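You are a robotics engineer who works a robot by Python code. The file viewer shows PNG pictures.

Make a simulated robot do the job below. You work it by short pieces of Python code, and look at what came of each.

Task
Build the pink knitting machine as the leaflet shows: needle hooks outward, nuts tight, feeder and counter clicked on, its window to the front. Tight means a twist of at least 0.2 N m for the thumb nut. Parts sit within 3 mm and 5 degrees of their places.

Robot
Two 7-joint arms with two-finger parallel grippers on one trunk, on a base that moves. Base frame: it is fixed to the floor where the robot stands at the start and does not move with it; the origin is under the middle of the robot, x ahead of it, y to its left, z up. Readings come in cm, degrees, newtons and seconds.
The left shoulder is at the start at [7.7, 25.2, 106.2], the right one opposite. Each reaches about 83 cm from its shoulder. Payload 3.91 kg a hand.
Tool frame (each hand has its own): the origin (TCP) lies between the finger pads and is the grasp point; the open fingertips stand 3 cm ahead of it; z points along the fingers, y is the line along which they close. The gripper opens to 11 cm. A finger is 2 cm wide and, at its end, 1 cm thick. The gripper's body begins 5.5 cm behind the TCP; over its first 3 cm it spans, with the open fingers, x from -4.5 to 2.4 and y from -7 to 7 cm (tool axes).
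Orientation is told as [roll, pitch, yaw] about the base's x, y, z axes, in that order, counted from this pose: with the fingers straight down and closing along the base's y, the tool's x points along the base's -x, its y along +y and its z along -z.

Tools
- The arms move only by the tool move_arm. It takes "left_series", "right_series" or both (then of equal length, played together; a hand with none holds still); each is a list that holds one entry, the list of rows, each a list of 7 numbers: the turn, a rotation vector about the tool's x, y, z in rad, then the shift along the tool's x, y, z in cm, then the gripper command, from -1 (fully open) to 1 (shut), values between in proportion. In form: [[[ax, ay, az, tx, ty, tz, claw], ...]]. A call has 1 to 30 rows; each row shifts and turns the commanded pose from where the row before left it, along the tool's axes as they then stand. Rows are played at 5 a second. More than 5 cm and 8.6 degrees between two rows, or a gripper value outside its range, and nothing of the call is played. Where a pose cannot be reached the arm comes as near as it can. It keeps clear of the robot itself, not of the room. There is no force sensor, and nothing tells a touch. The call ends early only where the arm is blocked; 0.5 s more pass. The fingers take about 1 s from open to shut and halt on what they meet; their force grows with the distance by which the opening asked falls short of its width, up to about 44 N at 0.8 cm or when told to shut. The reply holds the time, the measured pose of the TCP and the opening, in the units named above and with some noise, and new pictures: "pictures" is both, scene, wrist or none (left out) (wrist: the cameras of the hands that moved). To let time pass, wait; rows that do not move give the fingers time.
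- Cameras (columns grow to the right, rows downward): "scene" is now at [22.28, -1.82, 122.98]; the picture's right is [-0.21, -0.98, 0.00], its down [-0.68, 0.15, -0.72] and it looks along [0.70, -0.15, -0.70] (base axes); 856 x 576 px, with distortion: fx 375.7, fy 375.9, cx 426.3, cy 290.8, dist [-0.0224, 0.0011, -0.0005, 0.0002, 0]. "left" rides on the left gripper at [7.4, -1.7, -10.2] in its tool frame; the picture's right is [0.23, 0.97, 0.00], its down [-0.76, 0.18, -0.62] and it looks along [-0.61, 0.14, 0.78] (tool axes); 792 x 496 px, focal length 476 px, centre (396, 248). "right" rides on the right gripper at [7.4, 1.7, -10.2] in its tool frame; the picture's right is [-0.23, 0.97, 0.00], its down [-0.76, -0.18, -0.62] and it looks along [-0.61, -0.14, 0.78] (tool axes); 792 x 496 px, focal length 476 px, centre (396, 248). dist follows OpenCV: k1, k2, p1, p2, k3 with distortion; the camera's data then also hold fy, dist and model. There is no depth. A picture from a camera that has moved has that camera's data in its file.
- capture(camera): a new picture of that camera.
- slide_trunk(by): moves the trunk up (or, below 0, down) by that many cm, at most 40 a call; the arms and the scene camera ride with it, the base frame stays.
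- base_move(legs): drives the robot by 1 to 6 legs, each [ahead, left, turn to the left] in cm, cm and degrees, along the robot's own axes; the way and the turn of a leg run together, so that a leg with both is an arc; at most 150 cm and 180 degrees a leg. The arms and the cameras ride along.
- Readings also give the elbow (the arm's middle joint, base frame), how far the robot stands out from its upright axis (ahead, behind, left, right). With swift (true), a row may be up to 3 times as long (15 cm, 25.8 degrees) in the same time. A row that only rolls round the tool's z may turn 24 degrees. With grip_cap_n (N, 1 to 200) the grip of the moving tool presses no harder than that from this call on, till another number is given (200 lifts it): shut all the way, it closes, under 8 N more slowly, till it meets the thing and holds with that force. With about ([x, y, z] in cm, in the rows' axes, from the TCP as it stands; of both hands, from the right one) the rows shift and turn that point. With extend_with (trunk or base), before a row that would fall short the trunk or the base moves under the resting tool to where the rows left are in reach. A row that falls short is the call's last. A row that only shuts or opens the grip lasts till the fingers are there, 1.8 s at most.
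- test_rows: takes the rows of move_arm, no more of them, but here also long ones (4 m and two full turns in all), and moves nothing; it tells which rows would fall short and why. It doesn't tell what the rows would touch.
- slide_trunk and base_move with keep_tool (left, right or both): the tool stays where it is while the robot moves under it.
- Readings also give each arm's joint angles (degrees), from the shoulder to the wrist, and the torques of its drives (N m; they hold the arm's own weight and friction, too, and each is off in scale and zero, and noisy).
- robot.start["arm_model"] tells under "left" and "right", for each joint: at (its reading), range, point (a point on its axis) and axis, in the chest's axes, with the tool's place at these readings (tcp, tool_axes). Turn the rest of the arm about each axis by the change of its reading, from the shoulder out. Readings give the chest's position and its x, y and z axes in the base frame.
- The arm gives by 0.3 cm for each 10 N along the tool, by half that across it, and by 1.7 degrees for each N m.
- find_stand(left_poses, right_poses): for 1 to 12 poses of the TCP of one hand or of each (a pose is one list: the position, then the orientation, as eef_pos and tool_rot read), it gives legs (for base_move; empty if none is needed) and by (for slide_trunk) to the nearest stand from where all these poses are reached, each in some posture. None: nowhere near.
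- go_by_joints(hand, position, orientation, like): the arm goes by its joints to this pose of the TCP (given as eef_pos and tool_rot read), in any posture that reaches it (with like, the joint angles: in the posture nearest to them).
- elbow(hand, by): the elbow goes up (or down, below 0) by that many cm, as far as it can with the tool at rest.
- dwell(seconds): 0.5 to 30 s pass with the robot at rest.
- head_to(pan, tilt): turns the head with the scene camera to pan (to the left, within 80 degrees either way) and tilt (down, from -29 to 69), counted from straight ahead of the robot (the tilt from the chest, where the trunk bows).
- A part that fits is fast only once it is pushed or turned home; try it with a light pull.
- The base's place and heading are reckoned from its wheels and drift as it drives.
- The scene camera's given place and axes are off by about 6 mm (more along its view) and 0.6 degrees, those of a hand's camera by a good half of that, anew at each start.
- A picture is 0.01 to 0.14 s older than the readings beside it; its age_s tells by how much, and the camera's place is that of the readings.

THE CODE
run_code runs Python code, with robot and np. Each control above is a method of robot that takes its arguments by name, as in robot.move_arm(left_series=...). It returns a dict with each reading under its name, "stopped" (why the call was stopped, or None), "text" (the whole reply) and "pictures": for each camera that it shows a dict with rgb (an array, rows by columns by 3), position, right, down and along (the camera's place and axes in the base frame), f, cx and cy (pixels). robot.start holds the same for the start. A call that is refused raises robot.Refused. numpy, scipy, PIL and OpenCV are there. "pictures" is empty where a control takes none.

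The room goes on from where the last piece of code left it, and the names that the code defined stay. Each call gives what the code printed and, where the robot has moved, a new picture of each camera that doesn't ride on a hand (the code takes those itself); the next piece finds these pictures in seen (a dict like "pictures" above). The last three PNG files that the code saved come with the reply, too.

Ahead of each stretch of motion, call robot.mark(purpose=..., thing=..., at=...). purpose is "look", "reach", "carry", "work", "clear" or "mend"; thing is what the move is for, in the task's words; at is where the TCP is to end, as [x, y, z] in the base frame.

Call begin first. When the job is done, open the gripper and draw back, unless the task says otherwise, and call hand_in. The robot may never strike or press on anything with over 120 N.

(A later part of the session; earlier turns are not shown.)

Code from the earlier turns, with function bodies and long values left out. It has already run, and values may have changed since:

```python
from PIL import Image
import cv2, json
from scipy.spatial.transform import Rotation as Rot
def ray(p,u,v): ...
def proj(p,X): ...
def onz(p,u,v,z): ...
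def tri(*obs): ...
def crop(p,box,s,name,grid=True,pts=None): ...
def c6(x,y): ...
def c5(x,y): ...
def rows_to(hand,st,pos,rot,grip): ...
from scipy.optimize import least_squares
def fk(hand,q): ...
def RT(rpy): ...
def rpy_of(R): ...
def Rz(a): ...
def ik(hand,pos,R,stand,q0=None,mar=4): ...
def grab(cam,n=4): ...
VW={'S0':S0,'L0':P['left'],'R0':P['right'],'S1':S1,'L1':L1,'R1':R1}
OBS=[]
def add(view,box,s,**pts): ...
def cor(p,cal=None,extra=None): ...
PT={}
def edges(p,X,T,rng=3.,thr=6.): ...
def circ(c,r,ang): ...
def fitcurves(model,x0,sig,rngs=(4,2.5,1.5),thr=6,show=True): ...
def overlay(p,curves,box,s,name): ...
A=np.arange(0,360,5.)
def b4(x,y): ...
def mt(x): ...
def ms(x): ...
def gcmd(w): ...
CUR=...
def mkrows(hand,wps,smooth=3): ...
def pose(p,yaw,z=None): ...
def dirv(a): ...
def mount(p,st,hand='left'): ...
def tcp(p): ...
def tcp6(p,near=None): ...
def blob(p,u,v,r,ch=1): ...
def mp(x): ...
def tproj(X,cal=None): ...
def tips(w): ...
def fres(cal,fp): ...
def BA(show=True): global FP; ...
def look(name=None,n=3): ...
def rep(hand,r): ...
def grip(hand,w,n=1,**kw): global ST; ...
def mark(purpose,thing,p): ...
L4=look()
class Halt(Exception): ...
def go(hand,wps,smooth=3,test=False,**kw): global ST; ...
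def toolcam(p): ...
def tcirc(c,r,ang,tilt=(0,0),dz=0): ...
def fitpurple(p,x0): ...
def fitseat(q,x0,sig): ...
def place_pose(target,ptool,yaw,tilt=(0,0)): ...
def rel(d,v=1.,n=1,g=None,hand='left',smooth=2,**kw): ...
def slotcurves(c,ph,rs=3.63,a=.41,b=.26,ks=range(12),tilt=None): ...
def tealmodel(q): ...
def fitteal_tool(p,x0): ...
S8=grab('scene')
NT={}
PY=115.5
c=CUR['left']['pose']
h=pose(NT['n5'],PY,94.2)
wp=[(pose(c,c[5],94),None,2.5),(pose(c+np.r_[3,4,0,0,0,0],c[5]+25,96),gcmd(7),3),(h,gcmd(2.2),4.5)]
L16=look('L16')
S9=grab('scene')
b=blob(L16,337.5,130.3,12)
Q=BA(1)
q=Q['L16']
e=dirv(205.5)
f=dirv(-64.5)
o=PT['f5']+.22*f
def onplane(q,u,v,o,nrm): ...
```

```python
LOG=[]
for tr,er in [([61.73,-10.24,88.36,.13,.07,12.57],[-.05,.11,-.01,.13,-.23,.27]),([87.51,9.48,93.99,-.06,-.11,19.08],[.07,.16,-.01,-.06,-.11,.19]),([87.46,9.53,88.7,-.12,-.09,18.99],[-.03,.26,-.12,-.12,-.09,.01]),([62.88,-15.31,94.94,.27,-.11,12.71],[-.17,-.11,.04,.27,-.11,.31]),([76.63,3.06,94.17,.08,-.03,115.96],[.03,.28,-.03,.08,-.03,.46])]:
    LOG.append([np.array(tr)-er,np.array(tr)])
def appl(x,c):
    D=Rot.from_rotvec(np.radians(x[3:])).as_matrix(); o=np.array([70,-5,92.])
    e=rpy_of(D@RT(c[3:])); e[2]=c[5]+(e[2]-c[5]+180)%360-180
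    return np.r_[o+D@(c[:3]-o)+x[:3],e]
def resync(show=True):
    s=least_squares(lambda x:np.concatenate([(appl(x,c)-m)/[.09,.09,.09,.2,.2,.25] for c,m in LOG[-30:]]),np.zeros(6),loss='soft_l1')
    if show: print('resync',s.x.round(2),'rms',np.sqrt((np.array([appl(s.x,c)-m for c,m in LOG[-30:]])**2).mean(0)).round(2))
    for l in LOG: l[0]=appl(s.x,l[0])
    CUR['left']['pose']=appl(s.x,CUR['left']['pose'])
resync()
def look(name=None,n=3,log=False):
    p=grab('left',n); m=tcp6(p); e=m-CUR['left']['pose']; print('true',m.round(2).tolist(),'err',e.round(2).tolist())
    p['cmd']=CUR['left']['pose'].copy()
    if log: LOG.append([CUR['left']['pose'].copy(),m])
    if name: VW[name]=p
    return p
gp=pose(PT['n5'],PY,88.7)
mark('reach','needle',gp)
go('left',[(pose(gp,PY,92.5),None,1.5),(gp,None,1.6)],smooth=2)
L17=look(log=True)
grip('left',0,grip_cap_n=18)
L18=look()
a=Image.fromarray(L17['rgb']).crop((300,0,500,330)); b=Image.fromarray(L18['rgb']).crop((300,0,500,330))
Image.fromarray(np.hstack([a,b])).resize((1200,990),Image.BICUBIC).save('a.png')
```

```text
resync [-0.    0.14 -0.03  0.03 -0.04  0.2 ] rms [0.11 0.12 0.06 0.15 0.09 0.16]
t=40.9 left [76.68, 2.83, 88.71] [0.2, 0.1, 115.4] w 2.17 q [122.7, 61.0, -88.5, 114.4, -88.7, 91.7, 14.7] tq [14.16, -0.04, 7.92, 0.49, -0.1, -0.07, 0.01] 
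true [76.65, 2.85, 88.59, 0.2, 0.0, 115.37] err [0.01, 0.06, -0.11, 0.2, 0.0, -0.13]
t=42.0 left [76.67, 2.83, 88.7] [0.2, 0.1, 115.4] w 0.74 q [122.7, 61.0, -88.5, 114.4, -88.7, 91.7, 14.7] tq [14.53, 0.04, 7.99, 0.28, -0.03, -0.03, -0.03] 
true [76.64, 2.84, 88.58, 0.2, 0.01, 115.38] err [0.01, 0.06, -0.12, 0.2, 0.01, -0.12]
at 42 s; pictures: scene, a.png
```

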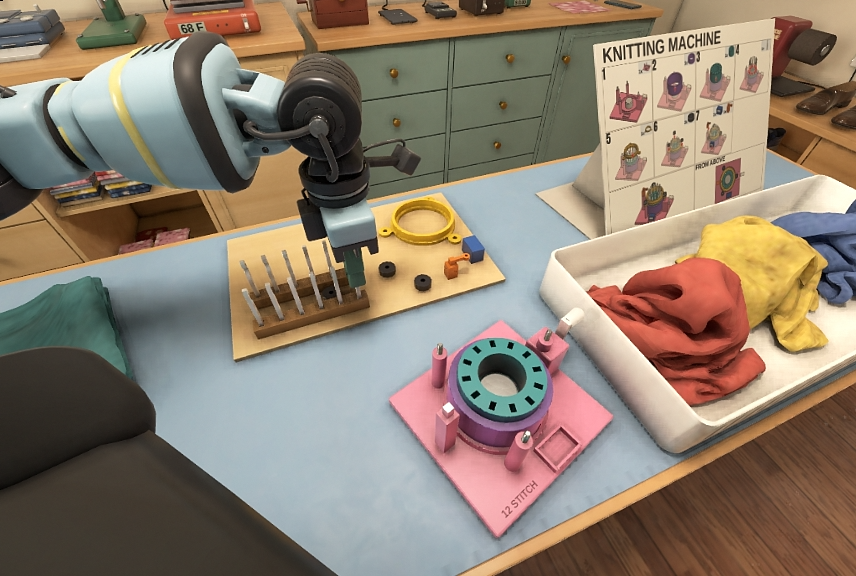

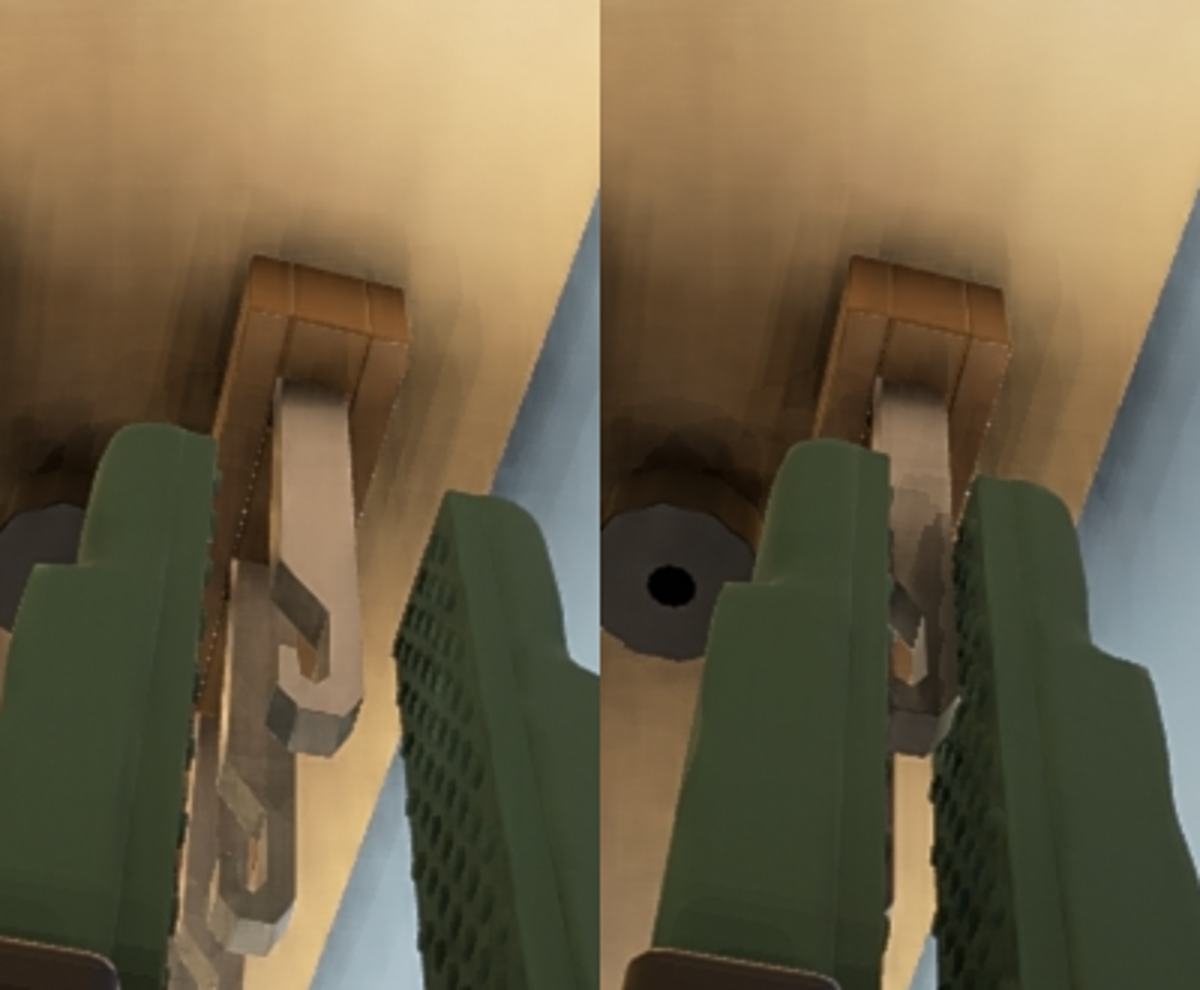

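```python
def tealm(q,ks=range(12),circles=True):
    return lambda x:([(q,*circ(x[:3],4.5,A)),(q,*circ(x[:3],2.458,A))] if circles else [])+[(q,*slotcurves(x[:3],x[3],3.7,.43,.278,ks=ks))]
TE=fitcurves(tealm(cor(S9)),[62.95,-15.15,87.35,12.2],[1,1,1,3],rngs=(3,2,1.5))
TE=np.array([62.98,-15.12,87.35,TE[3]])
def slot(k): return TE[:3]+3.7*dirv(TE[3]+30*k)
k=3; al=TE[3]+30*k; ps=al+90; NL=7.85
c=CUR['left']['pose']; h=pose(slot(k),ps,87.35+.9+NL)
wp=[(pose(c,PY,91.5),None,1.4),(pose(c,PY,95),None,3),(pose(c+(h-c)*.25,PY+(ps-PY)*.25,100),None,4),(pose(h,ps,99.5),None,4.5),(h,None,1.8)]
go('left',wp,test=True)
mark('carry','needle',pose(h,ps,91))
go('left',wp)
L19=look('L19',log=True); S10=grab('scene',6); VW['S10']=S10
crop(L19,(200,0,620,260),3,'a.png'); crop(S10,(420,290,570,440),7,'b.png')
```

```text
[ 62.81  -15.072  87.507  11.94 ] n [66, 72, 144] med 0.07
18 every row is in reach
t=45.9 left [62.12, -11.38, 96.34] [0.0, -0.2, -168.1] w 0.73 q [137.3, 34.0, -90.4, 121.1, -74.9, 90.4, 125.0] tq [15.71, 0.21, 7.58, -1.3, -0.11, -0.04, -0.06] 
true [62.23, -11.49, 96.01, -0.07, -0.16, 191.85] err [0.02, 0.01, -0.09, -0.07, -0.16, -0.09]
at 46 s; pictures: scene, a.png, b.png
```

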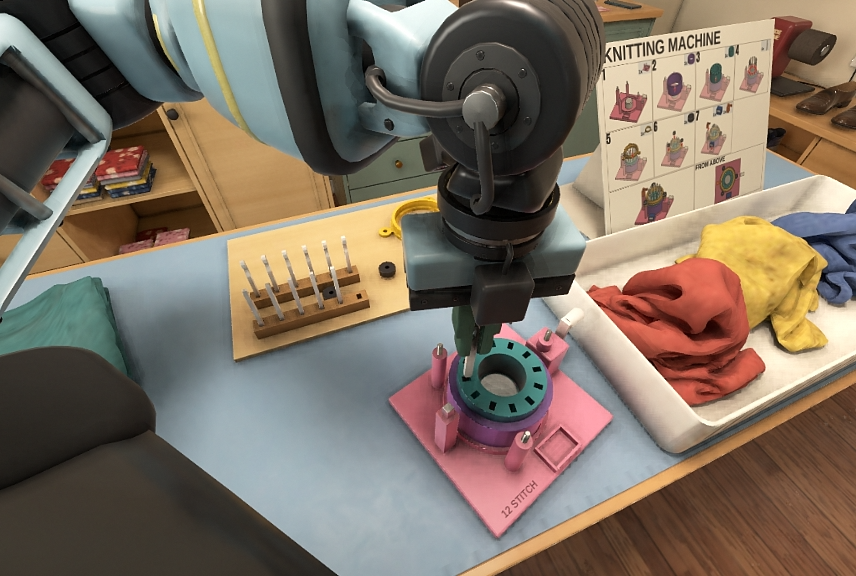

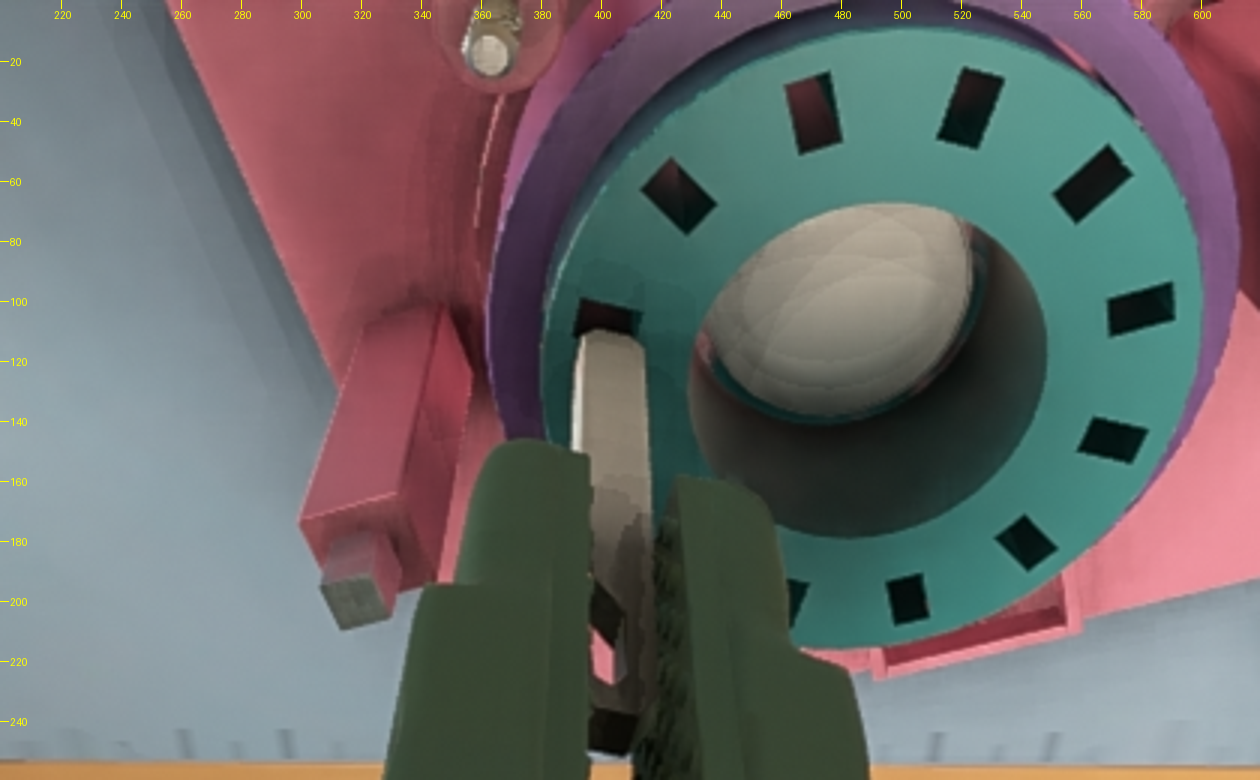

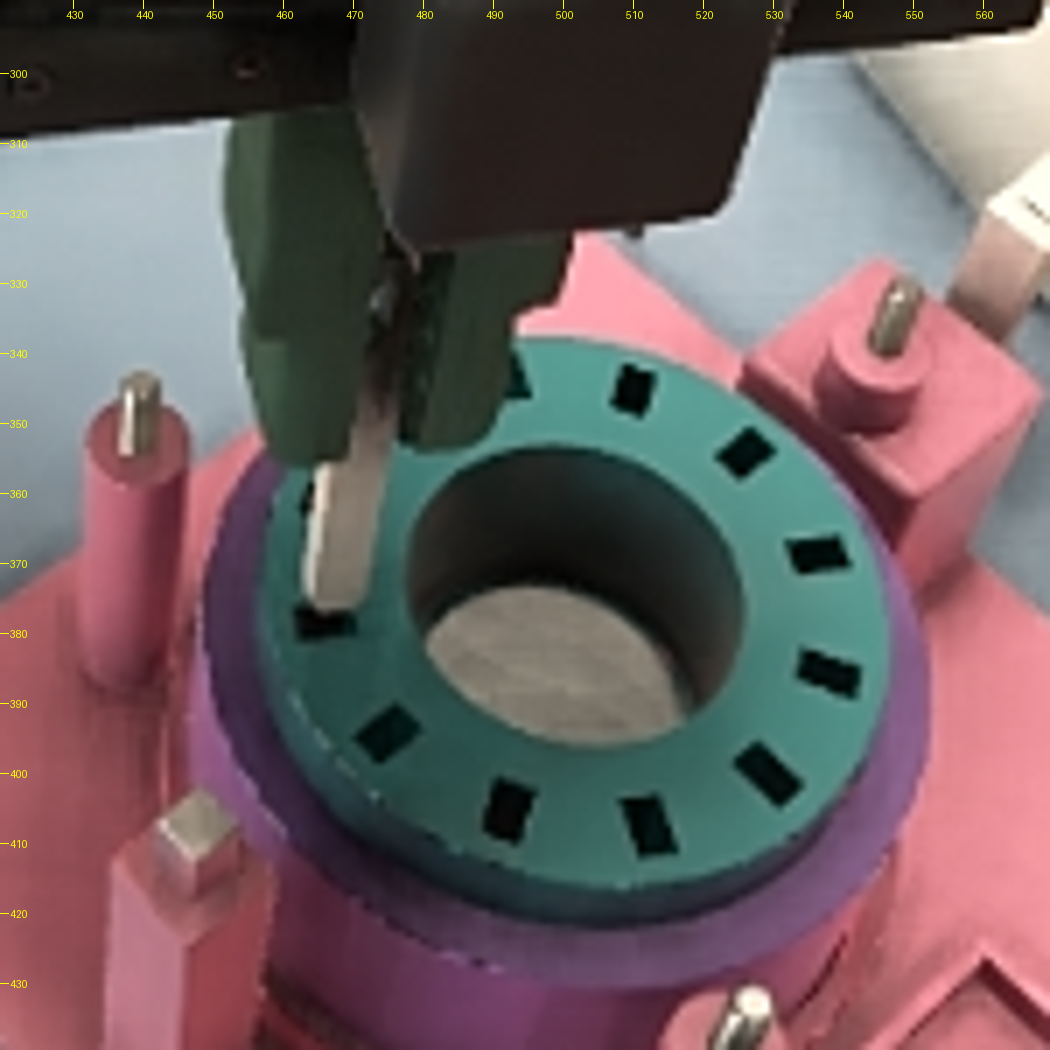

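```python
q=cor(L19); qs=cor(S10)
ks=[j for j in range(12) if j not in(3,4,5,6)]
th=fitcurves(lambda x:tealm(q,ks,False)(x)+[(q,*circ(x[:3],2.458,np.r_[np.arange(-150,100,5.)])),(q,*circ(x[:3],4.5,np.arange(-150,110,5.)))],TE,[1,1,1,3],rngs=(6,3,1.5))
ts=fitcurves(tealm(qs,[4,5,6,7,8,9,10,11,0]),TE,[1,1,1,3],rngs=(3,2,1.5))
def local(q,te,k):
    """camera expressed in slot frame: x radial out, y tangential ccw, z up, origin slot centre"""
    al=te[3]+30*k; B=np.stack([dirv(al),dirv(al+90),[0,0,1]],1); o=te[:3]+3.7*dirv(al)
    p=dict(q); p.update(position=B.T@(q['position']-o),right=B.T@q['right'],down=B.T@q['down'],along=B.T@q['along']); return p
lh=local(q,th,3); ls=local(qs,ts,3); print(lh['position'],ls['position'])
def seg(a,b,n):
    a=np.array(a,float);b=np.array(b,float); return np.linspace(a,b,n),np.tile((b-a)/np.linalg.norm(b-a),(n,1))
def nm(x):
    r,t,z=x; o=[]
    for p in(lh,ls):
        s=np.sign(p['position'][1])
        o.append((p,*seg([r-.17,t+s*.225,z],[r+.17,t+s*.225,z],7)))
        o.append((p,*seg([r-.375,t+s*.225,z+.5],[r-.375,t+s*.225,z+2.5],9)))
    return o
x=fitcurves(nm,[0,0,.8],[1,1,1],rngs=(3,2,1.5))
crop(L19,(380,90,430,160),14,'a.png',pts=np.vstack([proj(m[0],m[1]) for m in nm(x)[:2]]))
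crop(S10,(455,350,485,390),24,'b.png',pts=np.vstack([proj(m[0],m[1]) for m in nm(x)[2:]]))
t,R=tcp(L19); al=th[3]+90; W=th[:3]+(3.7+x[0])*dirv(al)+x[1]*dirv(al+90)+[0,0,x[2]]; print('tip in tool',R.T@(W-t))
```

```text
[ 62.996 -15.064  87.343  11.968] n [96, 50, 50] med 0.11
[ 62.837 -15.093  87.451  11.951] n [57, 72, 103] med 0.08
[ 1.79612238 -7.39394002 18.60471658] [ 6.70506511 18.11991648 33.89663494]
[-0.07   0.017  0.747] n [7, 9, 7, 9] med 0.07
tip in tool [0.01350778 0.0342684  7.91817038]
at 46 s; pictures: a.png, b.png
```

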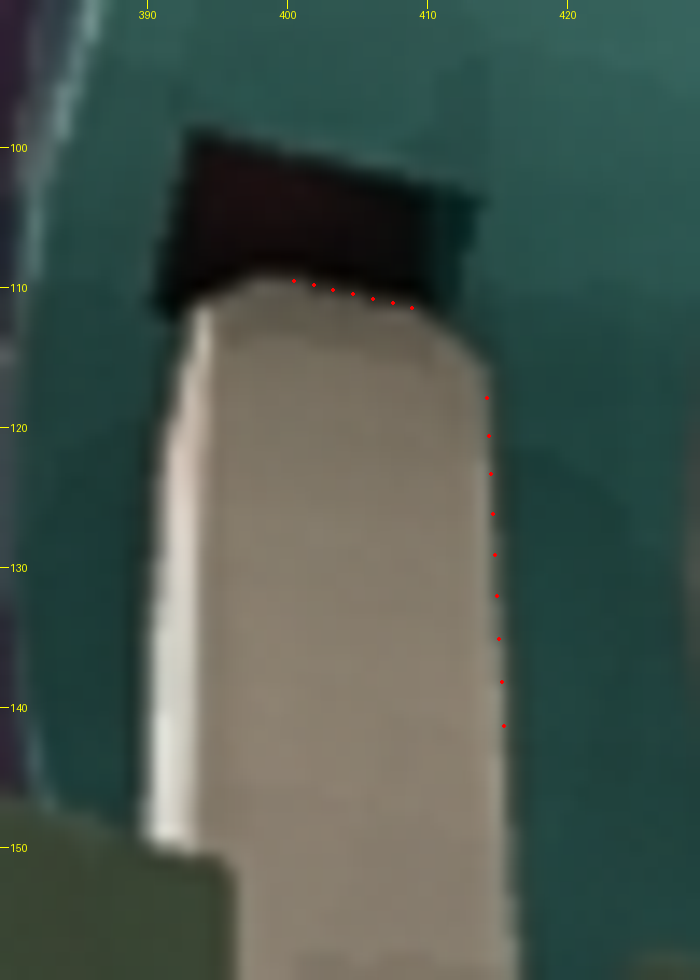

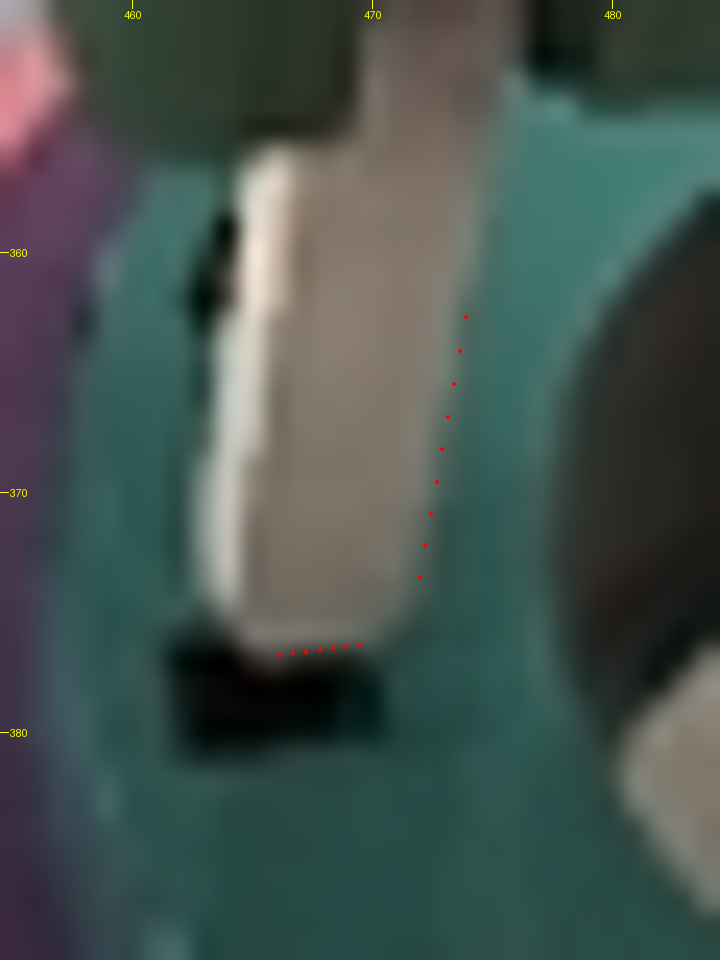

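```python
d=.06*dirv(al)-.015*dirv(al+90); c=CUR['left']['pose']
go('left',[(c+np.r_[d+[0,0,-.4],0,0,0],None,.4),(c+np.r_[d+[0,0,-1.7],0,0,0],None,.35)],smooth=2)
L20=look(); S11=grab('scene')
q=cor(L20)
th2=fitcurves(lambda x:tealm(q,ks,False)(x)+[(q,*circ(x[:3],2.458,np.r_[np.arange(-150,100,5.)])),(q,*circ(x[:3],4.5,np.arange(-150,110,5.)))],th,[1,1,1,3],rngs=(6,3,1.5))
t,R=tcp(L20); W=t+R@[.014,.034,7.92]; dd=W-th2[:3]; print(dd@dirv(al)-3.7,dd@dirv(al+90),dd[2])
crop(L20,(340,60,480,260),5,'a.png'); crop(S11,(420,290,570,440),7,'b.png')
```

```text
t=47.6 left [62.12, -11.38, 94.43] [0.0, -0.1, -168.2] w 0.73 q [135.5, 34.1, -91.6, 121.9, -77.3, 89.2, 125.4] tq [15.27, 0.29, 7.32, -0.89, -0.12, -0.08, -0.02] 
true [62.28, -11.51, 94.43, -0.04, -0.14, 191.89] err [0.06, -0.07, 0.03, -0.04, -0.14, -0.05]
[ 63.038 -15.092  87.473  12.129] n [96, 50, 50] med 0.14
-0.06419351936455309 0.007447630949399919 -0.9661323459162929
at 48 s; pictures: scene, a.png, b.png
```

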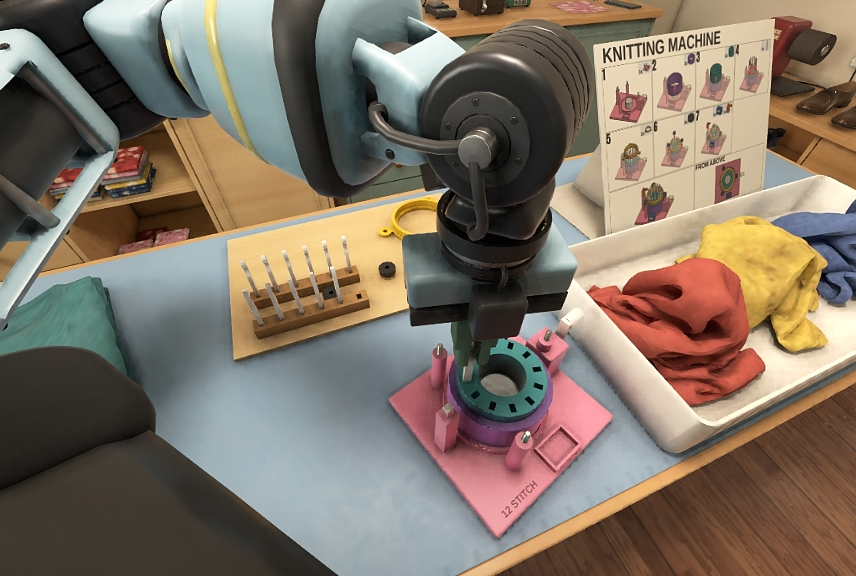

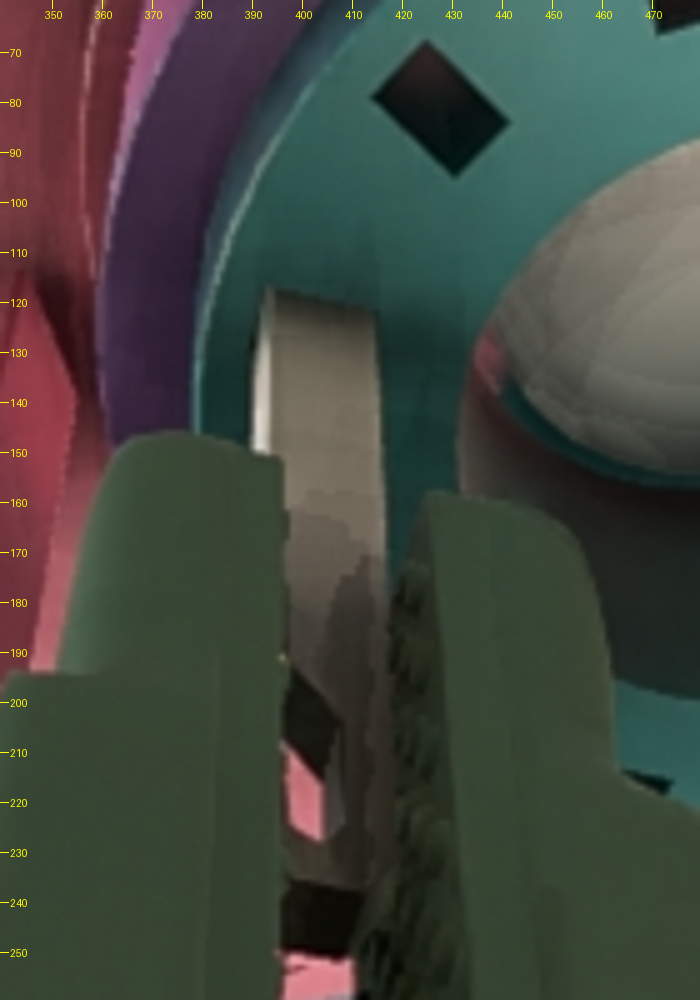

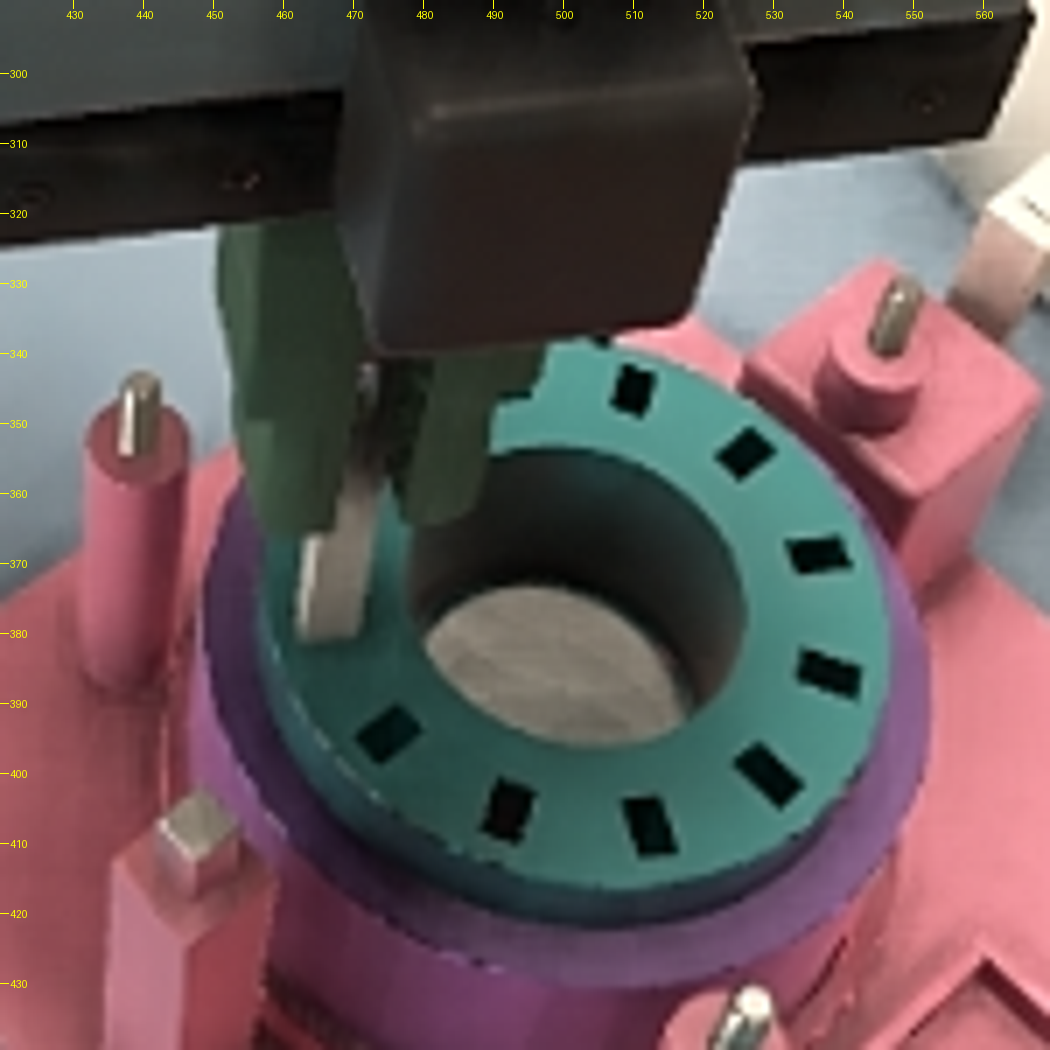

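```python
def state(k,al,ks,tip=[.014,.034,7.92],te0=None):
    p=look(); q=cor(p)
    te=fitcurves(lambda x:tealm(q,ks,False)(x)+[(q,*circ(x[:3],2.458,al+np.arange(105,255,5.))),(q,*circ(x[:3],4.5,al+np.arange(105,255,5.)))],TE if te0 is None else te0,[1,1,1,3],rngs=(6,3,1.5))
    t,R=tcp(p); dd=t+R@tip-te[:3]; print('tip r,t,z',round(dd@dirv(al)-3.7,3),round(dd@dirv(al+90),3),round(dd[2],3)); return p,te
TE=np.array([63.0,-15.08,87.4,12.0])
rel(.04*dirv(al)+[0,0,-2.5],v=.9)
L21,te=state(3,al,[0,1,2,8,9,10,11])
crop(L21,(340,60,480,260),5,'a.png')
```

```text
t=48.8 left [61.92, -11.34, 92.11] [0.0, -0.1, -168.2] w 0.73 q [133.0, 34.1, -93.3, 122.8, -80.7, 87.4, 126.0] tq [15.62, 0.33, 7.54, -1.01, -0.01, -0.03, -0.08] 
true [62.18, -11.47, 92.03, 0.0, -0.1, 191.93] err [-0.03, -0.07, 0.13, 0.0, -0.1, -0.01]
[ 62.96  -15.072  87.516  12.599] n [84, 30, 30] med 0.08
tip r,t,z -0.048 0.018 -3.404
at 49 s; pictures: scene, a.png
```

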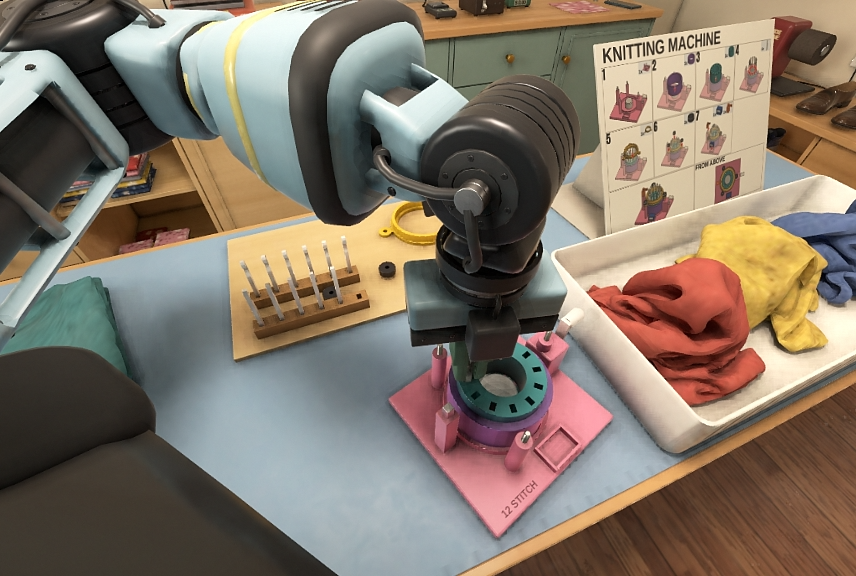

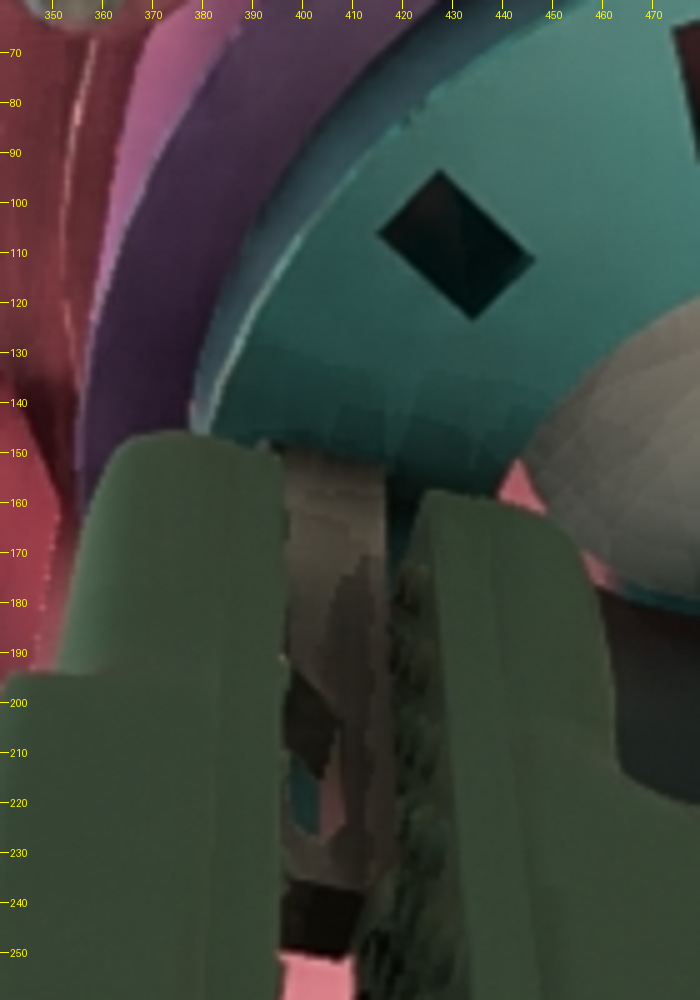

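```python
rel([0,0,-1.0],v=.5)
L22,te=state(3,al,[0,1,2,8,9,10,11],te0=te)
crop(L22,(340,60,480,260),5,'a.png')
```

```text
t=49.9 left [61.98, -11.33, 91.32] [0.3, 0.0, -168.0] w 0.73 q [132.3, 34.3, -93.8, 123.1, -81.9, 86.8, 126.2] tq [11.38, -0.61, 3.53, 0.64, 0.7, 0.28, -0.03] 
true [62.21, -11.34, 91.41, 0.25, -0.04, 191.85] err [0.0, 0.06, 0.51, 0.25, -0.04, -0.09]
[ 63.008 -14.976  87.477  12.664] n [84, 30, 27] med 0.08
tip r,t,z -0.05 0.018 -3.983
at 50 s; pictures: scene, a.png
```

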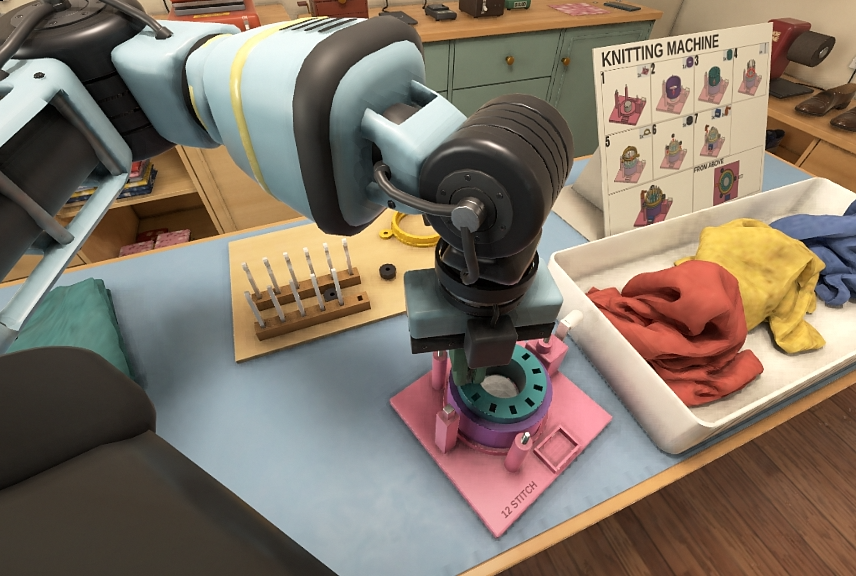

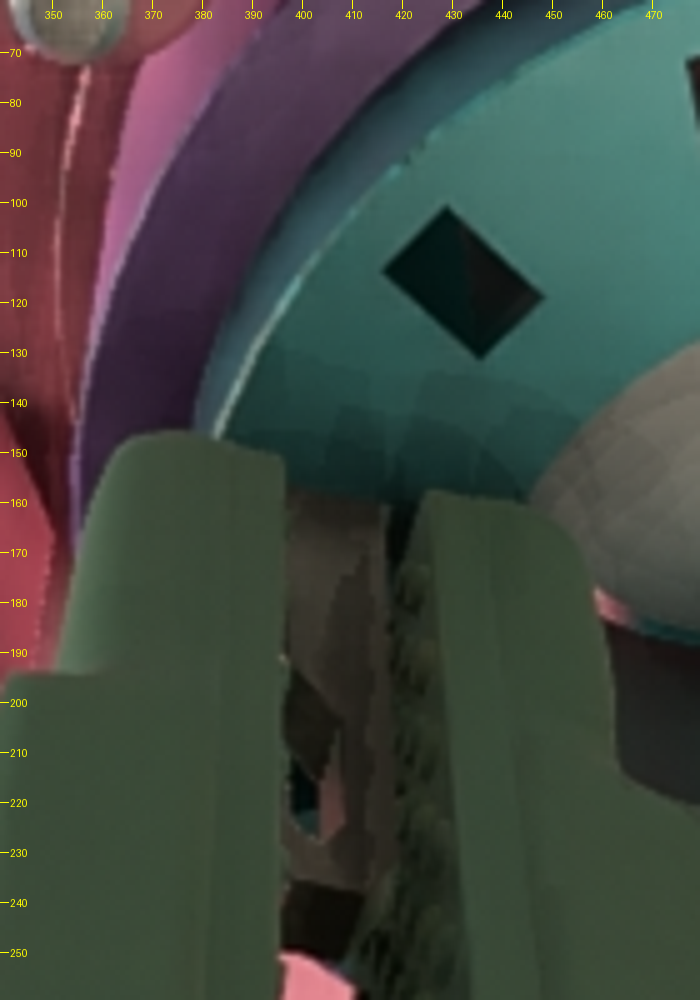

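```python
TE=np.array([63.0,-15.08,87.4,12.6])
def needle_tool(p,z=7.92,ztop=None,show=False):
    q=toolcam(p)
    def m(x):
        return [(q,*seg([x[0]+.225,x[1]-.15,z],[x[0]+.225,x[1]+.15,z],7)),(q,*seg([x[0]+.225,x[1]+.375,z-.5],[x[0]+.225,x[1]+.375,z-2.5],9))]
    x=fitcurves(m,[0,.03],[.4,.2],rngs=(7,3,1.5),show=show)
    return x,np.vstack([proj(a[0],a[1]) for a in m(x)])
print(needle_tool(L19)[0])
q=toolcam(L19)
print(fitcurves(lambda x:[(q,*seg([.014-.225,-.1,x[0]],[.014-.225,.13,x[0]],7))],[-.2],[1],rngs=(5,2,1.5)))
ZT=None
def rackpos():
    row={}
    for r_,idx in(('n',[3,4,5]),('f',[1,2,3,4,5])):
        pass
u=dirv(115.3)
NP={}
for r_,idx in(('n',[3,4,5]),('f',[1,2,3,4,5])):
    o=np.mean([PT[r_+str(i)]-u*2.6*(5-i) for i in idx],0)
    for i in range(6): NP[r_+str(i)]=o+u*2.6*(5-i)
for k in NP:
    ob=[o for o in OBS if o[1]==k and o[0]=='S8'][0]; print(k,NP[k].round(2),(onz(Q['S8'],ob[2],ob[3],88.9)-NP[k]).round(2))
def to_needle(name):
    c=CUR['left']['pose']; gp=pose(NP[name],PY,88.7); d=gp-c
    mark('reach','needle',gp)
    go('left',[(pose(c,c[5],96.2),None,2.6),(pose(c+d*.3,c[5]+d[5]*.3,97),gcmd(2.2),4.5),(pose(gp,PY,94.6),None,4.5),(pose(gp,PY,92),None,1.8),(gp,None,1.7)])
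    return look(log=True)
mark('clear','needle',CUR['left']['pose']+[0,0,5,0,0,0])
grip('left',1.6)
La=to_needle('n4'); Sa=grab('scene')
a=Image.fromarray(L17['rgb']).crop((300,0,500,330)); b=Image.fromarray(La['rgb']).crop((300,0,500,330))
Image.fromarray(np.hstack([a,b])).resize((1200,990),Image.BICUBIC).save('a.png'); crop(Sa,(420,300,570,440),7,'b.png')
```

```text
[0.01153616 0.03363   ]
[-0.279] n [7] med 0.05
[-0.27942066]
n0 [71.11 14.56 88.89] [-0.03  0.01  0.01]
n1 [72.22 12.21 88.89] [ 0.02 -0.03  0.01]
n2 [73.33  9.86 88.89] [ 0.03 -0.02  0.01]
n3 [74.44  7.51 88.89] [-0.04 -0.08  0.01]
n4 [75.56  5.16 88.89] [-0.04 -0.03  0.01]
n5 [76.67  2.81 88.89] [-0.02 -0.02  0.01]
f0 [75.88 16.81 88.9 ] [-0.01 -0.02  0.  ]
f1 [77.   14.46 88.9 ] [0.02 0.03 0.  ]
f2 [78.11 12.11 88.9 ] [ 0.03 -0.01  0.  ]
f3 [79.22  9.76 88.9 ] [-0.    0.05  0.  ]
f4 [80.33  7.41 88.9 ] [-0.01  0.02  0.  ]
f5 [81.44  5.05 88.9 ] [ 0. -0.  0.]
t=50.5 left [62.02, -11.44, 91.08] [0.2, -0.1, -168.0] w 1.6 q [132.0, 34.3, -94.2, 123.4, -82.4, 86.5, 126.5] tq [16.3, 0.42, 7.74, -0.56, 0.01, 0.08, -0.03] 
t=54.7 left [75.46, 5.33, 88.85] [0.0, 0.1, 115.6] w 2.13 q [126.8, 65.7, -92.2, 118.9, -87.6, 90.7, 14.7] tq [12.82, -0.61, 7.59, -0.31, -0.13, -0.11, -0.06] 
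true [75.4, 5.07, 88.73, -0.12, 0.05, 115.55] err [-0.15, -0.09, 0.03, -0.12, 0.05, 0.05]
at 55 s; pictures: scene, a.png, b.png
```

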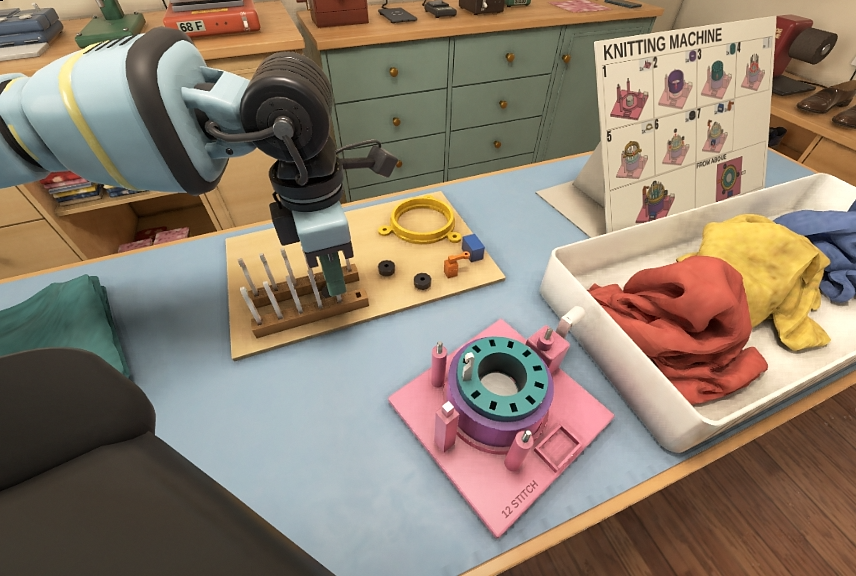

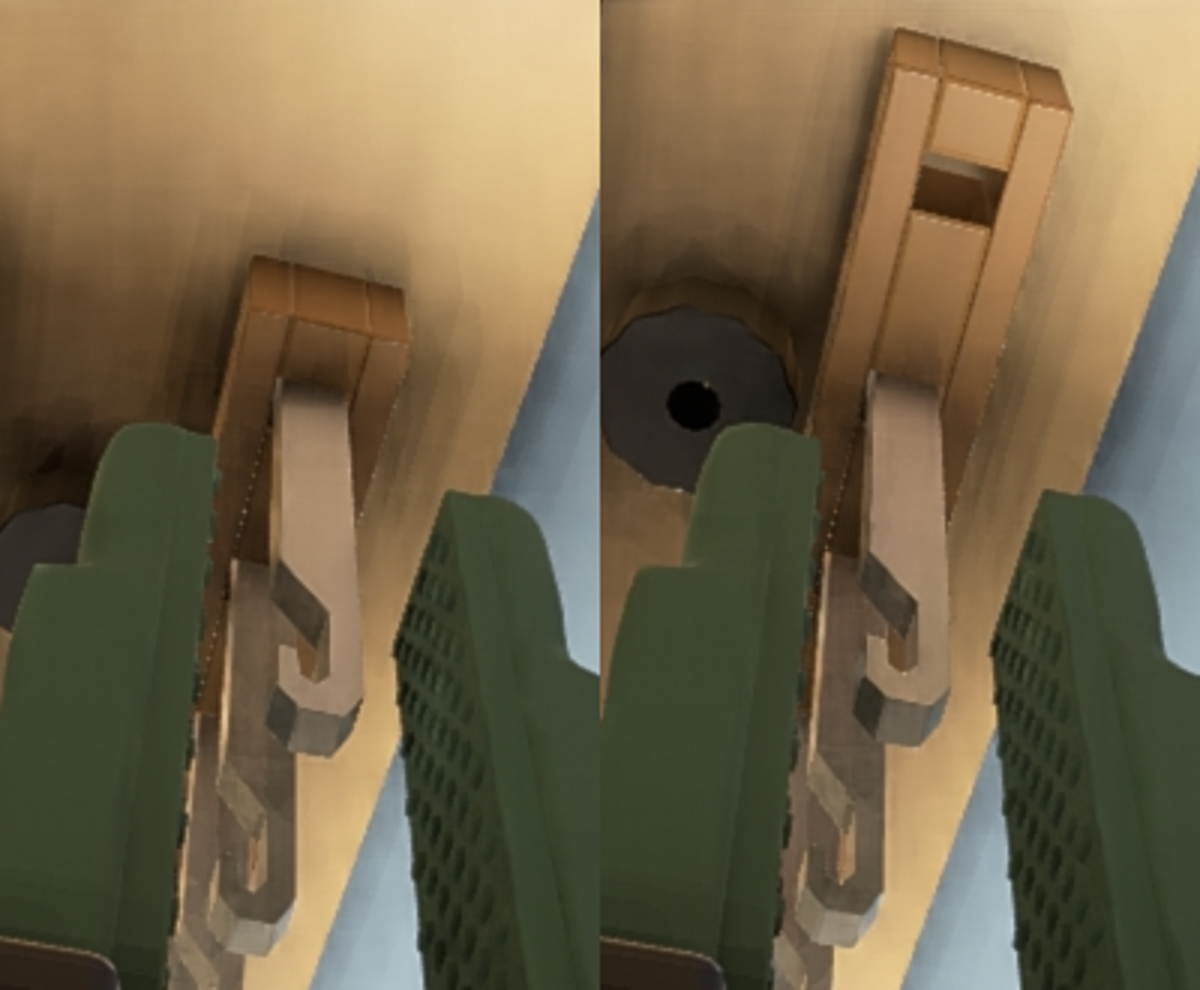

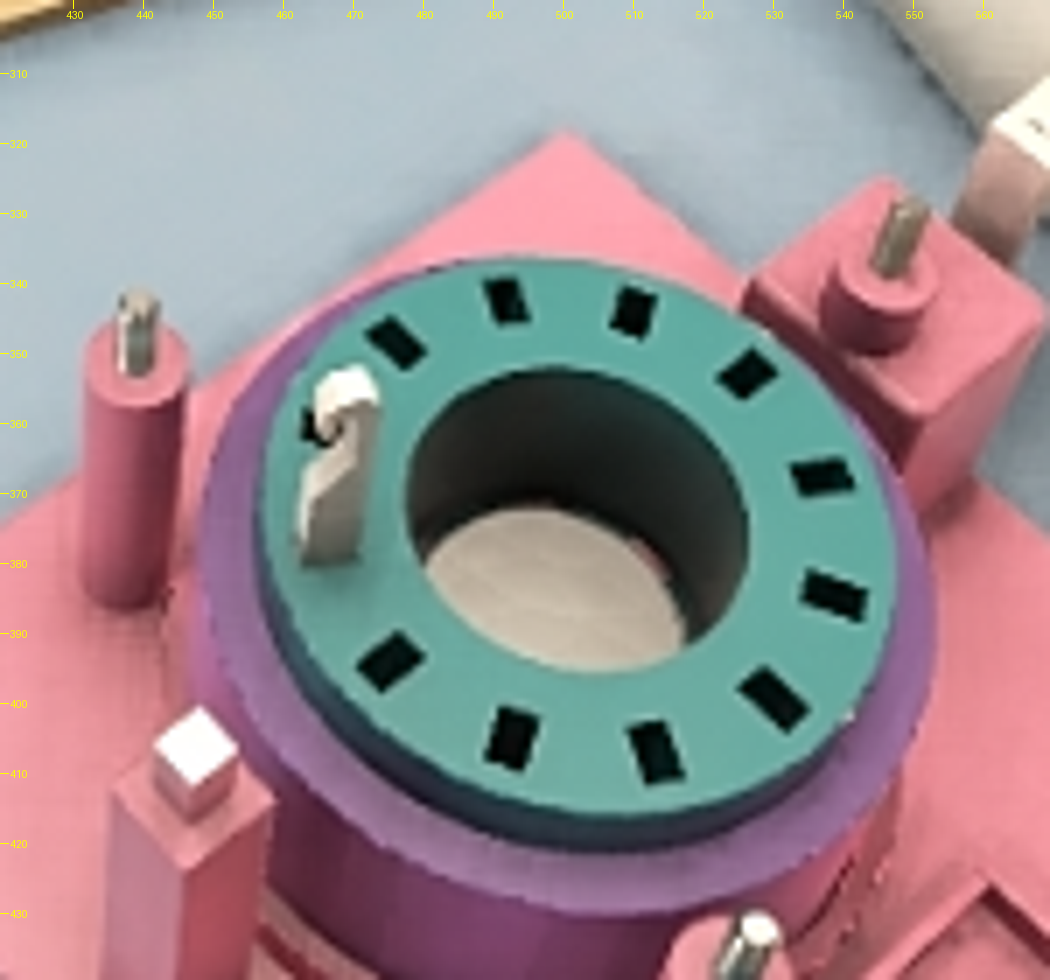

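```python
FILLED=[3]
def fit_teal_hand(p,k,te0):
    q=cor(p); al=te0[3]+30*k
    # keep only features that are not hidden by fingers or standing needles
    mask=np.zeros((496,792),np.uint8)
    cv2.fillPoly(mask,[np.int32([[345,140],[385,140],[385,100],[420,100],[420,150],[470,155],[492,220],[530,370],[792,410],[792,496],[0,496],[0,285],[300,310],[330,188]])],1)
    for j in FILLED:
        a=te0[3]+30*j; o=te0[:3]+3.7*dirv(a)
        B=np.array([o+sx*.5*dirv(a)+sy*.35*dirv(a+90)+[0,0,z] for sx in(-1,1) for sy in(-1,1) for z in(0,4.2)])
        cv2.fillConvexPoly(mask,cv2.convexHull(np.int32(proj(q,B))),1)
    mask=cv2.dilate(mask,np.ones((7,7),np.uint8))
    def raw(x): return [circ(x[:3],4.5,np.arange(0,360,4.)),circ(x[:3],2.458,np.arange(0,360,4.)),slotcurves(x[:3],x[3],3.7,.43,.278)]
    keep=[]
    for X,T in raw(te0):
        uv=np.int32(proj(q,X)); ok=(uv[:,0]>5)&(uv[:,0]<786)&(uv[:,1]>5)&(uv[:,1]<490); ok[ok]=mask[uv[ok,1],uv[ok,0]]==0; keep.append(ok)
    m=lambda x:[(q,X[ok],T[ok]) for (X,T),ok in zip(raw(x),keep) if ok.any()]
    te=fitcurves(m,te0,[1,1,1,3],rngs=(6,3,1.5),thr=4)
    return te,np.vstack([proj(a[0],a[1]) for a in m(te)])
def tipoff(p,te,k,tip):
    t,R=tcp(p); al=te[3]+30*k; dd=t+R@tip-te[:3]; return np.array([dd@dirv(al)-3.7,dd@dirv(al+90),dd[2]])
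def carry_needle(k,sgn):
    r=grip('left',0,grip_cap_n=18)
    assert .66<r['left_grip_width']<.8
    al=TE[3]+30*k; ps=al+90*sgn; c=CUR['left']['pose']; h=pose(slot(k),ps,87.4+.85+7.92); d=h-c
    mark('carry','needle',pose(h,ps,91.35))
    go('left',[(pose(c,PY,91.3),None,1.4),(pose(c,PY,95),None,3.7),(pose(c+d*.3,PY+d[5]*.3,100.5),None,4.5),(pose(h,ps,101),None,4.5),(h,None,1.8)])
    return measure_needle(k)
def measure_needle(k):
    p=look(log=True); te,pts=fit_teal_hand(p,k,TE); xy,pn=needle_tool(p); tip=np.r_[xy,7.92]
    q=toolcam(p); xt_=fitcurves(lambda x:[(q,*seg([x[0]-.225,-.1,-.279],[x[0]-.225,.13,-.279],7))],[xy[0]],[.5],rngs=(6,2,1.5),thr=3,show=False)
    off=tipoff(p,te,k,tip); print('tip',tip.round(3),'top x',xt_.round(3),'offset r,t,z',off.round(3))
    return dict(p=p,te=te,tip=tip,off=off,k=k,pts=np.vstack([pts,pn]),top=xt_[0])
k=2
M=carry_needle(k,1); Sa=grab('scene')
crop(M['p'],(200,0,620,260),3,'a.png',pts=M['pts']); crop(Sa,(420,290,570,440),7,'b.png')
```

```text
t=55.9 left [75.48, 5.33, 88.83] [0.0, 0.1, 115.6] w 0.76 q [126.8, 65.7, -92.2, 118.9, -87.6, 90.6, 14.7] tq [13.33, -0.77, 7.84, 0.06, -0.03, -0.02, -0.02] 
t=59.0 left [63.9, -11.5, 96.37] [-0.1, -0.3, 162.4] w 0.76 q [136.3, 34.7, -90.4, 118.1, -75.7, 91.3, 92.0] tq [15.6, 0.34, 7.49, -1.27, -0.13, -0.07, -0.06] 
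true [64.0, -11.53, 96.3, -0.16, -0.28, 162.42] err [-0.11, 0.02, 0.13, -0.16, -0.28, -0.18]
[ 62.857 -14.989  87.514  12.597] n [53, 75, 98] med 0.15
tip [5.40e-02 4.00e-03 7.92e+00] top x [0.087] offset r,t,z [-0.042 -0.067  0.868]
at 59 s; pictures: scene, a.png, b.png
```

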